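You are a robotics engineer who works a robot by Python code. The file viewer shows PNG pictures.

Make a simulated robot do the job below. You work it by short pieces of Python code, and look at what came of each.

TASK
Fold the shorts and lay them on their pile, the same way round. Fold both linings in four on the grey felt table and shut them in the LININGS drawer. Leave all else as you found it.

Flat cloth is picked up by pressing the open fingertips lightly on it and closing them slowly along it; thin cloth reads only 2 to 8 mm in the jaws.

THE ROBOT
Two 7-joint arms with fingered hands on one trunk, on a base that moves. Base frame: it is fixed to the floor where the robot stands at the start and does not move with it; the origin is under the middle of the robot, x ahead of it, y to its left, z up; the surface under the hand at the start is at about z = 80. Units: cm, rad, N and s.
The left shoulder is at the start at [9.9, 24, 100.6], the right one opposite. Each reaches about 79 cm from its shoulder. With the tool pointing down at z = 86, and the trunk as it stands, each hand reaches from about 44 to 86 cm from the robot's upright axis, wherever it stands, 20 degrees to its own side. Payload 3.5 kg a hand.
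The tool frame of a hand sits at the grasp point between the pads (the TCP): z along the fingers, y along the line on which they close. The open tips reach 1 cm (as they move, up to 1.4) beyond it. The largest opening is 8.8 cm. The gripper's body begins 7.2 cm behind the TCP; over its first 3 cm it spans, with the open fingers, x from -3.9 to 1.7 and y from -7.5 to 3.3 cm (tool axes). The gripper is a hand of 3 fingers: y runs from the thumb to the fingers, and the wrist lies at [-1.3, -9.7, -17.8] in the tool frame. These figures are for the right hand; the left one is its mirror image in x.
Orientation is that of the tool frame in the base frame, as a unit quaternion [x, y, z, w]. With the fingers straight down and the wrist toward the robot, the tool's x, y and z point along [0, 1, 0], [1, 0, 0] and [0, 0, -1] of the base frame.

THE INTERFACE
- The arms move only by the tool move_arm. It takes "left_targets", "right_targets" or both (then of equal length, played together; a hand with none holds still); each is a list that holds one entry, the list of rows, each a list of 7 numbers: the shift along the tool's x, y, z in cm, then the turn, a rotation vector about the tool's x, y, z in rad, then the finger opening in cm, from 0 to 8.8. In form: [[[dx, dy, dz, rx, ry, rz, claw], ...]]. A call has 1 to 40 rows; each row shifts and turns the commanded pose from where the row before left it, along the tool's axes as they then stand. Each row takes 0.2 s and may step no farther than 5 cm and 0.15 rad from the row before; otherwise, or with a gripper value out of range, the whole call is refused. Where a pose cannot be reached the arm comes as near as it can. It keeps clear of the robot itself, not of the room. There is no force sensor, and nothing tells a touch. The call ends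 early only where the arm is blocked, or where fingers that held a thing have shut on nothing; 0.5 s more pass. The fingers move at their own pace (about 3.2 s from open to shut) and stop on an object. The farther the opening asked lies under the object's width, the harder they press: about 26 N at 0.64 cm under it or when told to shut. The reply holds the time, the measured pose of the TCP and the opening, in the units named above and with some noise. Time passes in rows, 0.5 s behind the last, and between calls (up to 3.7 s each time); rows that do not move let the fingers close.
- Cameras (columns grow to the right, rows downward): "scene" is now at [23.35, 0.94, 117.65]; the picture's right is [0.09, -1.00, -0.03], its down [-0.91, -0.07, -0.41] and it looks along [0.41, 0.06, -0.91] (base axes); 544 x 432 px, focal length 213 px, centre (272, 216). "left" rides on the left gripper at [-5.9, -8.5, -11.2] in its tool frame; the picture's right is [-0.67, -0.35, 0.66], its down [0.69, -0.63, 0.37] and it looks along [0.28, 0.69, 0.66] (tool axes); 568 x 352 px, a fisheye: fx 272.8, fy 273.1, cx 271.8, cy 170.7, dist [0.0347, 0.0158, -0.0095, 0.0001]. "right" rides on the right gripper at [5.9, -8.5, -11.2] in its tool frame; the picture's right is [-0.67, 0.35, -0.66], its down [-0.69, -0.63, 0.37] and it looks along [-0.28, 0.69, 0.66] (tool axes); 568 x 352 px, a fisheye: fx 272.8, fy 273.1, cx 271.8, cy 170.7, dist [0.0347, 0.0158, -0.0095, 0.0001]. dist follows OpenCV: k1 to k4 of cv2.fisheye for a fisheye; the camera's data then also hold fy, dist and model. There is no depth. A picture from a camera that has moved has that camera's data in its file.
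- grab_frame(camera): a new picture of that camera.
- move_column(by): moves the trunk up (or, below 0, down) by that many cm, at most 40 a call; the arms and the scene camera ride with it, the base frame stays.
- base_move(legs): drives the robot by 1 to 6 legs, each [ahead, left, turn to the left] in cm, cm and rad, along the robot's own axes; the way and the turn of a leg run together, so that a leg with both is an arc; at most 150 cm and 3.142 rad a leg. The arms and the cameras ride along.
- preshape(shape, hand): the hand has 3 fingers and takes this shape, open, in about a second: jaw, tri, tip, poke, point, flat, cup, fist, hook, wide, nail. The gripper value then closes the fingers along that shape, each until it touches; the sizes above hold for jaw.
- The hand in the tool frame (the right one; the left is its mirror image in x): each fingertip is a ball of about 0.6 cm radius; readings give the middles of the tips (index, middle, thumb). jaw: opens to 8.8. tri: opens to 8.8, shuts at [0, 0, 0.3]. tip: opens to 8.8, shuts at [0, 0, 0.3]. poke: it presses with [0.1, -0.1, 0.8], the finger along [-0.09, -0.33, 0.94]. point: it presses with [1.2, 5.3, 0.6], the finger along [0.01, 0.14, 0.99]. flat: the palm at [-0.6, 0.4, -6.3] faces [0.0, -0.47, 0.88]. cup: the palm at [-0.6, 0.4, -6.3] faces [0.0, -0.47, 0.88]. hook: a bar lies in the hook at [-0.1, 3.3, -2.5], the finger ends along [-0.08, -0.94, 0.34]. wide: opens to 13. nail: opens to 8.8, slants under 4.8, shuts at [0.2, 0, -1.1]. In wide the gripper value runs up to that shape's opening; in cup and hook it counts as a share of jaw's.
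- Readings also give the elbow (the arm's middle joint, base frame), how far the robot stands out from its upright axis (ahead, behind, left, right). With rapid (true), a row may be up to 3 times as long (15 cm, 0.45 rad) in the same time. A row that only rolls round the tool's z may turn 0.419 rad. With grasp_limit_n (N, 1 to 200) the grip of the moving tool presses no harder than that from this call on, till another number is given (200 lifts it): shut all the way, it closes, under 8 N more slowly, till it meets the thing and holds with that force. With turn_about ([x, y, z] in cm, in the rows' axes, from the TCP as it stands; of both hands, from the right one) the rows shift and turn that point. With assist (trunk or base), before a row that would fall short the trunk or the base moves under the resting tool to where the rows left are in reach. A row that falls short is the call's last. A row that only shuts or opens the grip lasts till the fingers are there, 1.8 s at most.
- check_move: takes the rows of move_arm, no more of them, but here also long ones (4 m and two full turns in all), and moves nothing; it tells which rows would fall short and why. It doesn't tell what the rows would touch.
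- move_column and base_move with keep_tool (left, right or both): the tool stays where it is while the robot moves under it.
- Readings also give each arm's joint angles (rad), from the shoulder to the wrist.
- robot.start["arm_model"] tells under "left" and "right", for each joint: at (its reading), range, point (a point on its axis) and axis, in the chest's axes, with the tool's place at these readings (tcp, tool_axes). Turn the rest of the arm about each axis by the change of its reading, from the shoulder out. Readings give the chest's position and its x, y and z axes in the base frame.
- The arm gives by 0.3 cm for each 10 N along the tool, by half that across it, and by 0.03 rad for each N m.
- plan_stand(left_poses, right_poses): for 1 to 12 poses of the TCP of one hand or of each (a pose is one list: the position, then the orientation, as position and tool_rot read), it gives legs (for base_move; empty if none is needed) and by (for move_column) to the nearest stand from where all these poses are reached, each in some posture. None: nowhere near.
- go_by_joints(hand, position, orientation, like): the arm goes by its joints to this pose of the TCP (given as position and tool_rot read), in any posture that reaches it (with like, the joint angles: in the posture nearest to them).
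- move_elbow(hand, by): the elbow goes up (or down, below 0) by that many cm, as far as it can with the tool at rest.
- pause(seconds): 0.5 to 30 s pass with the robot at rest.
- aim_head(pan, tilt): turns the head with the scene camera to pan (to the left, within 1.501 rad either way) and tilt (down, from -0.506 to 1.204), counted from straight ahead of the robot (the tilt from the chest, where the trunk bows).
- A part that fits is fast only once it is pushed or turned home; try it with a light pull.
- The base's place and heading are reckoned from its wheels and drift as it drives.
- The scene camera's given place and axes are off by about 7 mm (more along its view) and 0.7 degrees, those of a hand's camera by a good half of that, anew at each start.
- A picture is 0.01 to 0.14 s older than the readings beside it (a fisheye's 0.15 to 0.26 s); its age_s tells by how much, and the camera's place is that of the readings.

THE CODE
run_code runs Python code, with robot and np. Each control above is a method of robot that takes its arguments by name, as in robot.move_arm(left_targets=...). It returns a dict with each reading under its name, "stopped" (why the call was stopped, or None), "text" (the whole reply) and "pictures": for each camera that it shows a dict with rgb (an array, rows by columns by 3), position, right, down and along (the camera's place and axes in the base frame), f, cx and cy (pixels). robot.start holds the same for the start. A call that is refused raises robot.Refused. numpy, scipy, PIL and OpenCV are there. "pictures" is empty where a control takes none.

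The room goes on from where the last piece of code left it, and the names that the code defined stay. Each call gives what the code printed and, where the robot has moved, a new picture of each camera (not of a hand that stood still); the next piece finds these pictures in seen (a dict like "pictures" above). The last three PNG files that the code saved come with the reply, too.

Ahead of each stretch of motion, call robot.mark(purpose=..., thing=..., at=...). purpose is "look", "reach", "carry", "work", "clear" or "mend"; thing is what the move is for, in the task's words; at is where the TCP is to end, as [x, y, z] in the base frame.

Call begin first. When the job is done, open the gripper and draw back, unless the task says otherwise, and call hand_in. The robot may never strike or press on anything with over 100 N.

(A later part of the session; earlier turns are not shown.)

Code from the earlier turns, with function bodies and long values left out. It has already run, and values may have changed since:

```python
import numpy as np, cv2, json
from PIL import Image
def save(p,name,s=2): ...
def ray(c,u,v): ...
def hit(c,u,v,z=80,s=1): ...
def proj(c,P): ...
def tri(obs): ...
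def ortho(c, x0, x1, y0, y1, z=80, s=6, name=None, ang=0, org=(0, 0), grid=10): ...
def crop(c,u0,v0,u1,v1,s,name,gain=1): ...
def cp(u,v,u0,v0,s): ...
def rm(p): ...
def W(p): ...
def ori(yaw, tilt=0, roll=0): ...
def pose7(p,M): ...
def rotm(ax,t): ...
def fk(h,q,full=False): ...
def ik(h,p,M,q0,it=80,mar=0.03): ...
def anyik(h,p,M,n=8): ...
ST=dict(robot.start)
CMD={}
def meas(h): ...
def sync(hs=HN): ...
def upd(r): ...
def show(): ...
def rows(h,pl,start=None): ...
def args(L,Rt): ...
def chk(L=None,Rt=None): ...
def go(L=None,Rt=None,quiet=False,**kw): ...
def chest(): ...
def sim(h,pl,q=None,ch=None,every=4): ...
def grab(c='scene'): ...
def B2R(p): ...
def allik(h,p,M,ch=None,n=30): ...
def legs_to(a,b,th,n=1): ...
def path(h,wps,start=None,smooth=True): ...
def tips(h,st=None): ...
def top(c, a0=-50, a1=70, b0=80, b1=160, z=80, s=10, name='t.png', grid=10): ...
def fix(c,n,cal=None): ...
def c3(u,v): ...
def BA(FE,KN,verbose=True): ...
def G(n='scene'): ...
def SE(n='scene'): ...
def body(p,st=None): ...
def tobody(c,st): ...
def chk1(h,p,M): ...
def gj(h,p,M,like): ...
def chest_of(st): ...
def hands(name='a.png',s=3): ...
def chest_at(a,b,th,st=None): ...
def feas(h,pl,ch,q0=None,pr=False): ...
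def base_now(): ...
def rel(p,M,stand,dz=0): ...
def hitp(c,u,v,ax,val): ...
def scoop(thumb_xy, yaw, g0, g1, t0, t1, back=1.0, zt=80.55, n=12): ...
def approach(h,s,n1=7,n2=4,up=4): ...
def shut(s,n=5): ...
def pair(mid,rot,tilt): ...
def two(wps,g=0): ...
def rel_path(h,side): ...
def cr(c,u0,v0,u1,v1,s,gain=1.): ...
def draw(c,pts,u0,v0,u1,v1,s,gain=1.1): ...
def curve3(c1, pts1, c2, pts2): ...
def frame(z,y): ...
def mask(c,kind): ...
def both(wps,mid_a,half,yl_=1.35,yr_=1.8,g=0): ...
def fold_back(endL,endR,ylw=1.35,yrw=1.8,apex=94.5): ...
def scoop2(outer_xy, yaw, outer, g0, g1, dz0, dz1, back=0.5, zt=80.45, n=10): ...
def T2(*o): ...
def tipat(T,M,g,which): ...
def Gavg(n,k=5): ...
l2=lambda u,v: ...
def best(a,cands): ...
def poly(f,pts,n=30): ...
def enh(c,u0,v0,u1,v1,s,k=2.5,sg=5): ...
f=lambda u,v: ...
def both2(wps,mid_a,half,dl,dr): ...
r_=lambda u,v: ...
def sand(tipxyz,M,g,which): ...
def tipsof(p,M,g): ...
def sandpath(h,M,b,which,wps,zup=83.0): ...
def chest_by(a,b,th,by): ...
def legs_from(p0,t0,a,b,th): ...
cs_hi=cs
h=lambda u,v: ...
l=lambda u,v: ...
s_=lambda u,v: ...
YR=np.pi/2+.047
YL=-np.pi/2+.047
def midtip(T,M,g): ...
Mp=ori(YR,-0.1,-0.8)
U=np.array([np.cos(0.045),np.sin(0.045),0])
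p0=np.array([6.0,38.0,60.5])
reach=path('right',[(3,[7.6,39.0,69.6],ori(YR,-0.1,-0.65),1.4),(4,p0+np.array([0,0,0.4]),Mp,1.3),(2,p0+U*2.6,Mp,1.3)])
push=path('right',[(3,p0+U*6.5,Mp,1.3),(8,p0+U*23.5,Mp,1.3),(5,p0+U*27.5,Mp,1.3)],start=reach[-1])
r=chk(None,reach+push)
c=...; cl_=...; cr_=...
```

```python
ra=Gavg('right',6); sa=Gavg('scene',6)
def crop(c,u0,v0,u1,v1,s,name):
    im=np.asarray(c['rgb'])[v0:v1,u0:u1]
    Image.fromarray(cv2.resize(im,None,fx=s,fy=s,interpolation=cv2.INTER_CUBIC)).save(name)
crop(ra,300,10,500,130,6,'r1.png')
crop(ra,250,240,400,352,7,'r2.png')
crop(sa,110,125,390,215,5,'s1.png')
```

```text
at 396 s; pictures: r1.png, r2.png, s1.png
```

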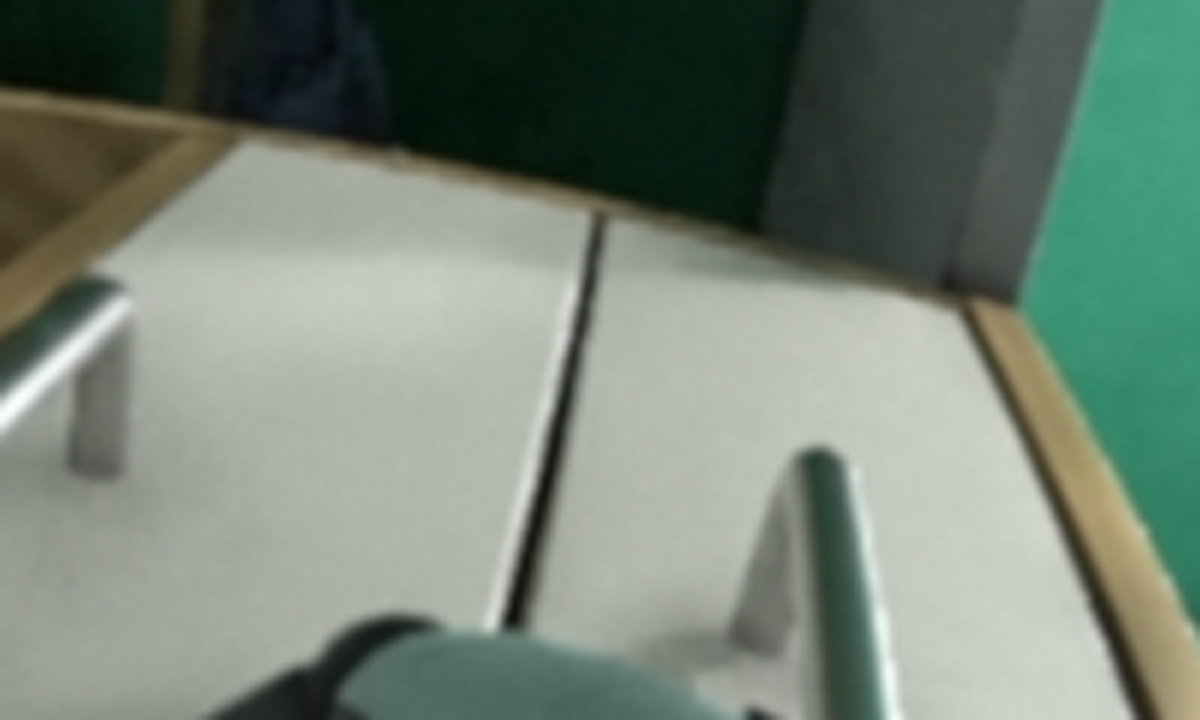

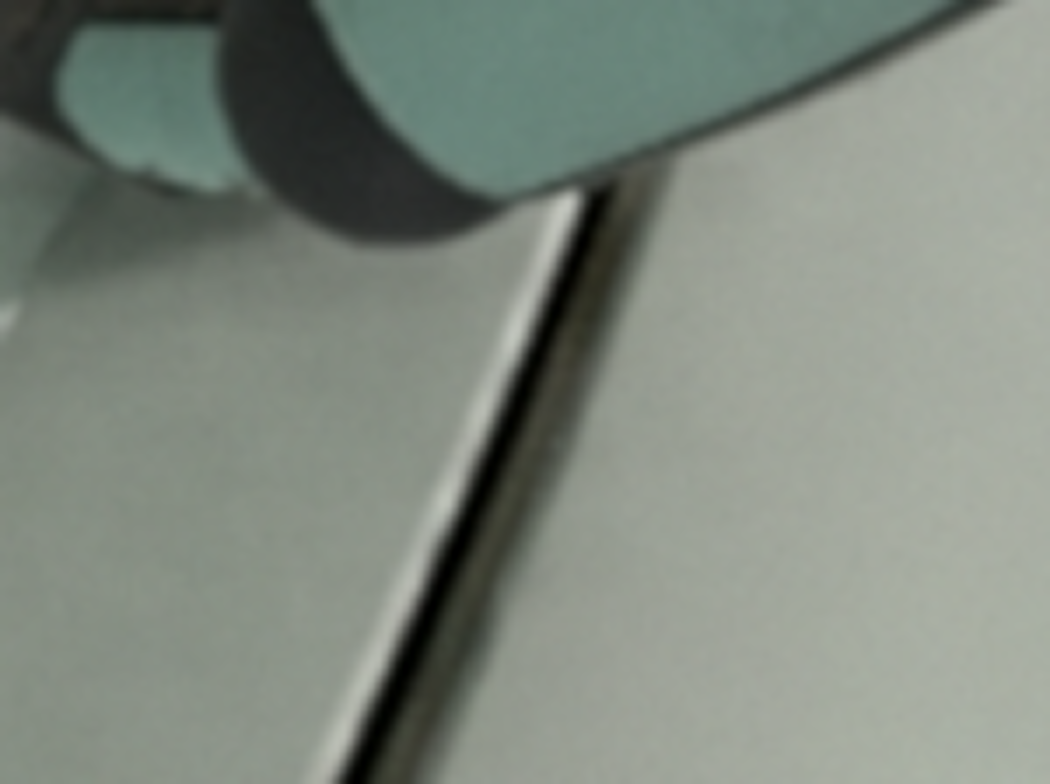

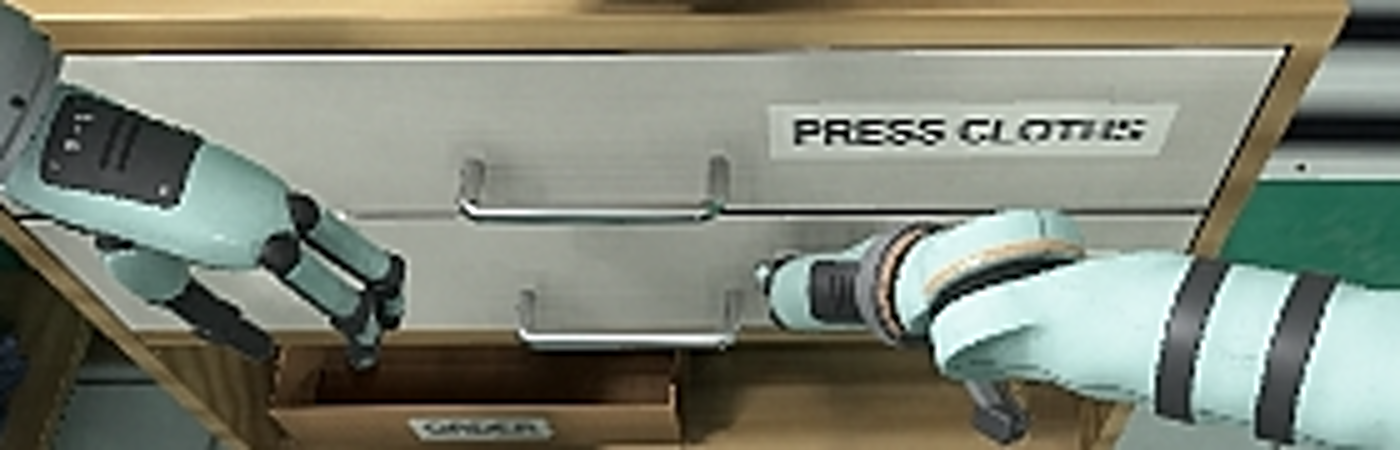

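```python
pe=CMD['right'][0]
Rt=path('right',[(3,pe-U*5+np.array([0,0,1.0]),Mp,2.5),(7,[14.0,34.0,74.0],ori(YR,-0.1,-0.5),7.5)])
L=path('left',[(10,[9.0,62.0,86.0],ori(YL,0.05),7.5)])
sim('right',Rt,every=3); sim('left',L,every=5)
r=chk(L,Rt)
if 'every row' in r['text']:
    robot.mark(purpose='clear',thing='LININGS drawer',at=list(W([14.0,34.0,74.0])))
    go(L,Rt)
    c=Gavg('scene',5); save(c,'s.png',2)
    crop(c,190,25,370,140,7,'s1.png')
    crop(c,110,125,390,245,5,'s2.png')
```

```text
right 2 [28.5 39.  61.5] [ 1.22  0.67 -1.24  1.61  0.58 -0.69 -0.13] err 0.0 elb [ 6.  5. 83.]
right 5 [21.3 37.1 66.5] [ 1.23  0.83 -1.21  1.99  0.78 -0.98  0.04] err 0.0 elb [ 5.  1. 86.]
right 8 [14.9 34.4 73. ] [ 1.31  1.   -1.15  2.3   1.06 -1.18  0.23] err 0.0 elb [ 5. -3. 90.]
right 9 [14. 34. 74.] [ 1.34  1.03 -1.14  2.33  1.15 -1.2   0.25] err 0.0 elb [ 5. -3. 92.]
left 4 [11.9 61.  83.2] [ 1.37  1.65 -1.01  2.12  2.54 -1.14 -0.62] err 0.0 elb [ -9.  90. 103.]
left 9 [ 9. 62. 86.] [ 1.39  1.79 -0.97  2.2   2.65 -1.16 -0.64] err 0.01 elb [-13.  90. 106.]
left_targets 10 maxstep 1.17 0.0
right_targets 10 maxstep 3.61 0.043
every row is in reach
left fingertips at the last pose, as now bent (base frame): [[30.6, 52.0, 85.8], [31.9, 51.6, 85.8], [32.6, 56.1, 85.5]]
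right fingertips at the last pose, as now bent (base frame): [[25.9, 27.5, 73.4], [27.1, 27.3, 74.0], [25.5, 25.1, 73.9]]
t 399.0 stopped None base [-33.1  37.9] 0.04 out [50.0, 26.0, 59.0, 48.0] trunk [-8.7, 36.8] chest [-24.8  38.3  99.2]
left [ 9.13 62.   85.99] cmd [ 9. 62. 86.] z [ 0.   -0.05 -1.  ] y [ 0.04 -1.    0.05] gap 7.58 q [1.379, 1.792, -0.946, 2.211, 2.651, -1.157, -0.632] elb [-12.9  90.5 106. ]
right [13.93 34.16 74.03] cmd [14. 34. 74.] z [ 0.48 -0.06 -0.87] y [-0.05  0.99 -0.1 ] gap 7.58 q [1.358, 1.035, -1.157, 2.347, 1.145, -1.201, 0.271] elb [ 5.2 -3.  92. ]
at 399 s; pictures: scene, right, left, s.png, s1.png, s2.png
```

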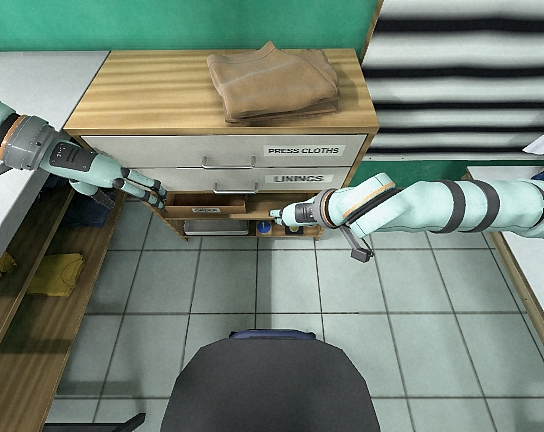

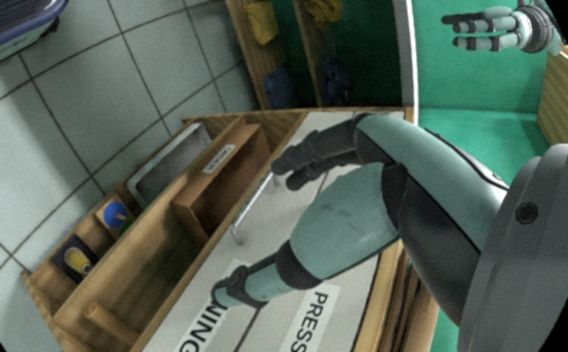

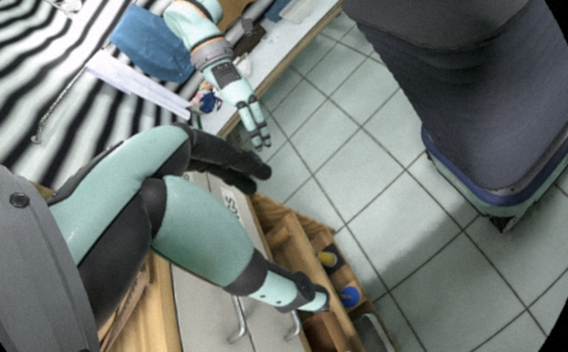

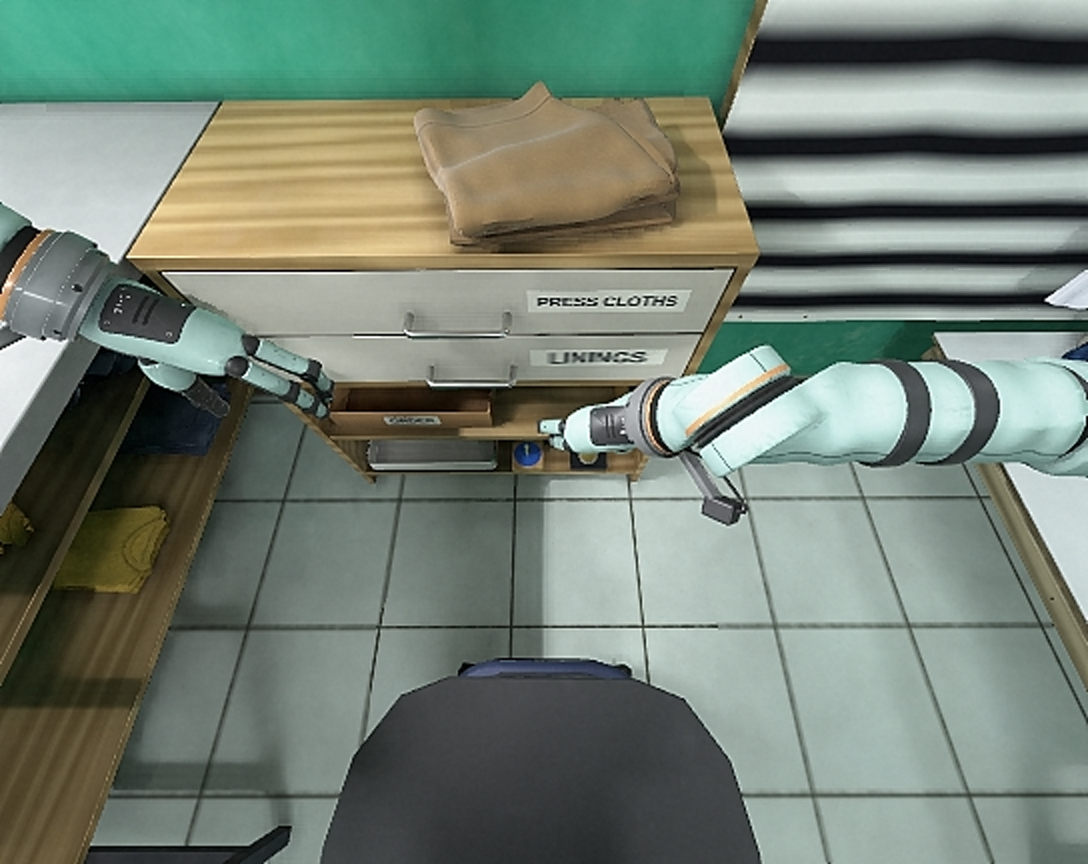

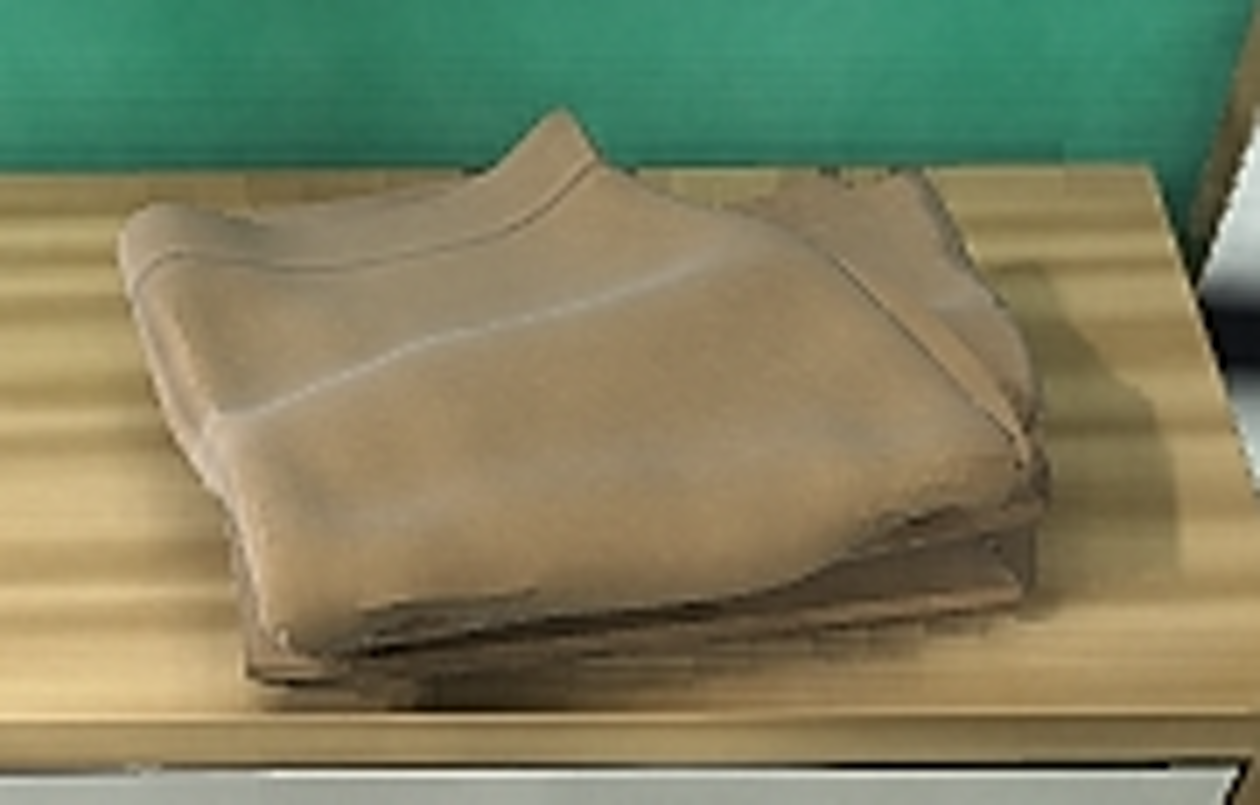

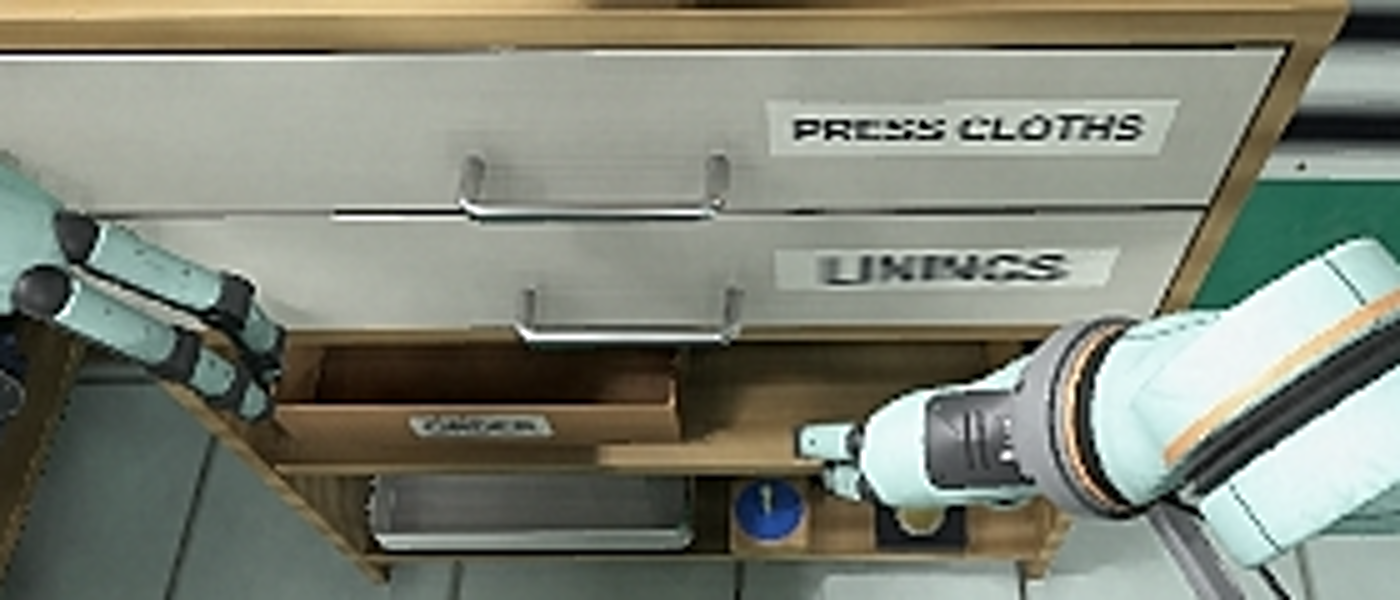

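```python
ims=[]
for k,z in (('S0',83),('S1',83),('Sf',83),('Sg',85),('c',85)):
    v=globals()[k]
    im=top(v,25,85,0,65,z,7,None,10)
    cv2.putText(im,k,(200,40),0,1,(255,255,255),2)
    ims.append(im)
ims.append(np.zeros_like(ims[0]))
Image.fromarray(np.vstack([np.hstack(ims[:3]),np.hstack(ims[3:])])).save('cmp.png')
```

```text
at 399 s; pictures: cmp.png
```

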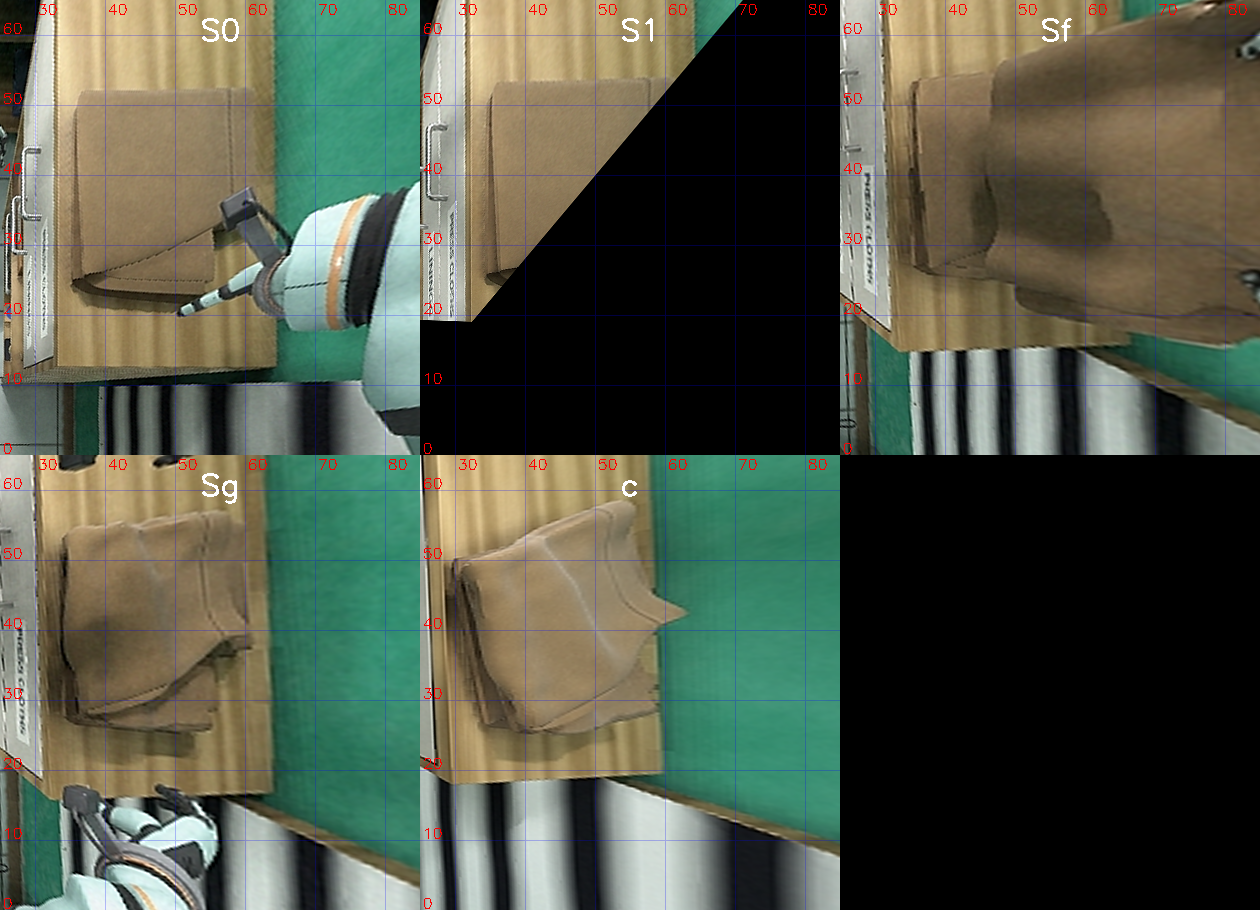

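Request:
hand_in()

```text
Handed in.
```

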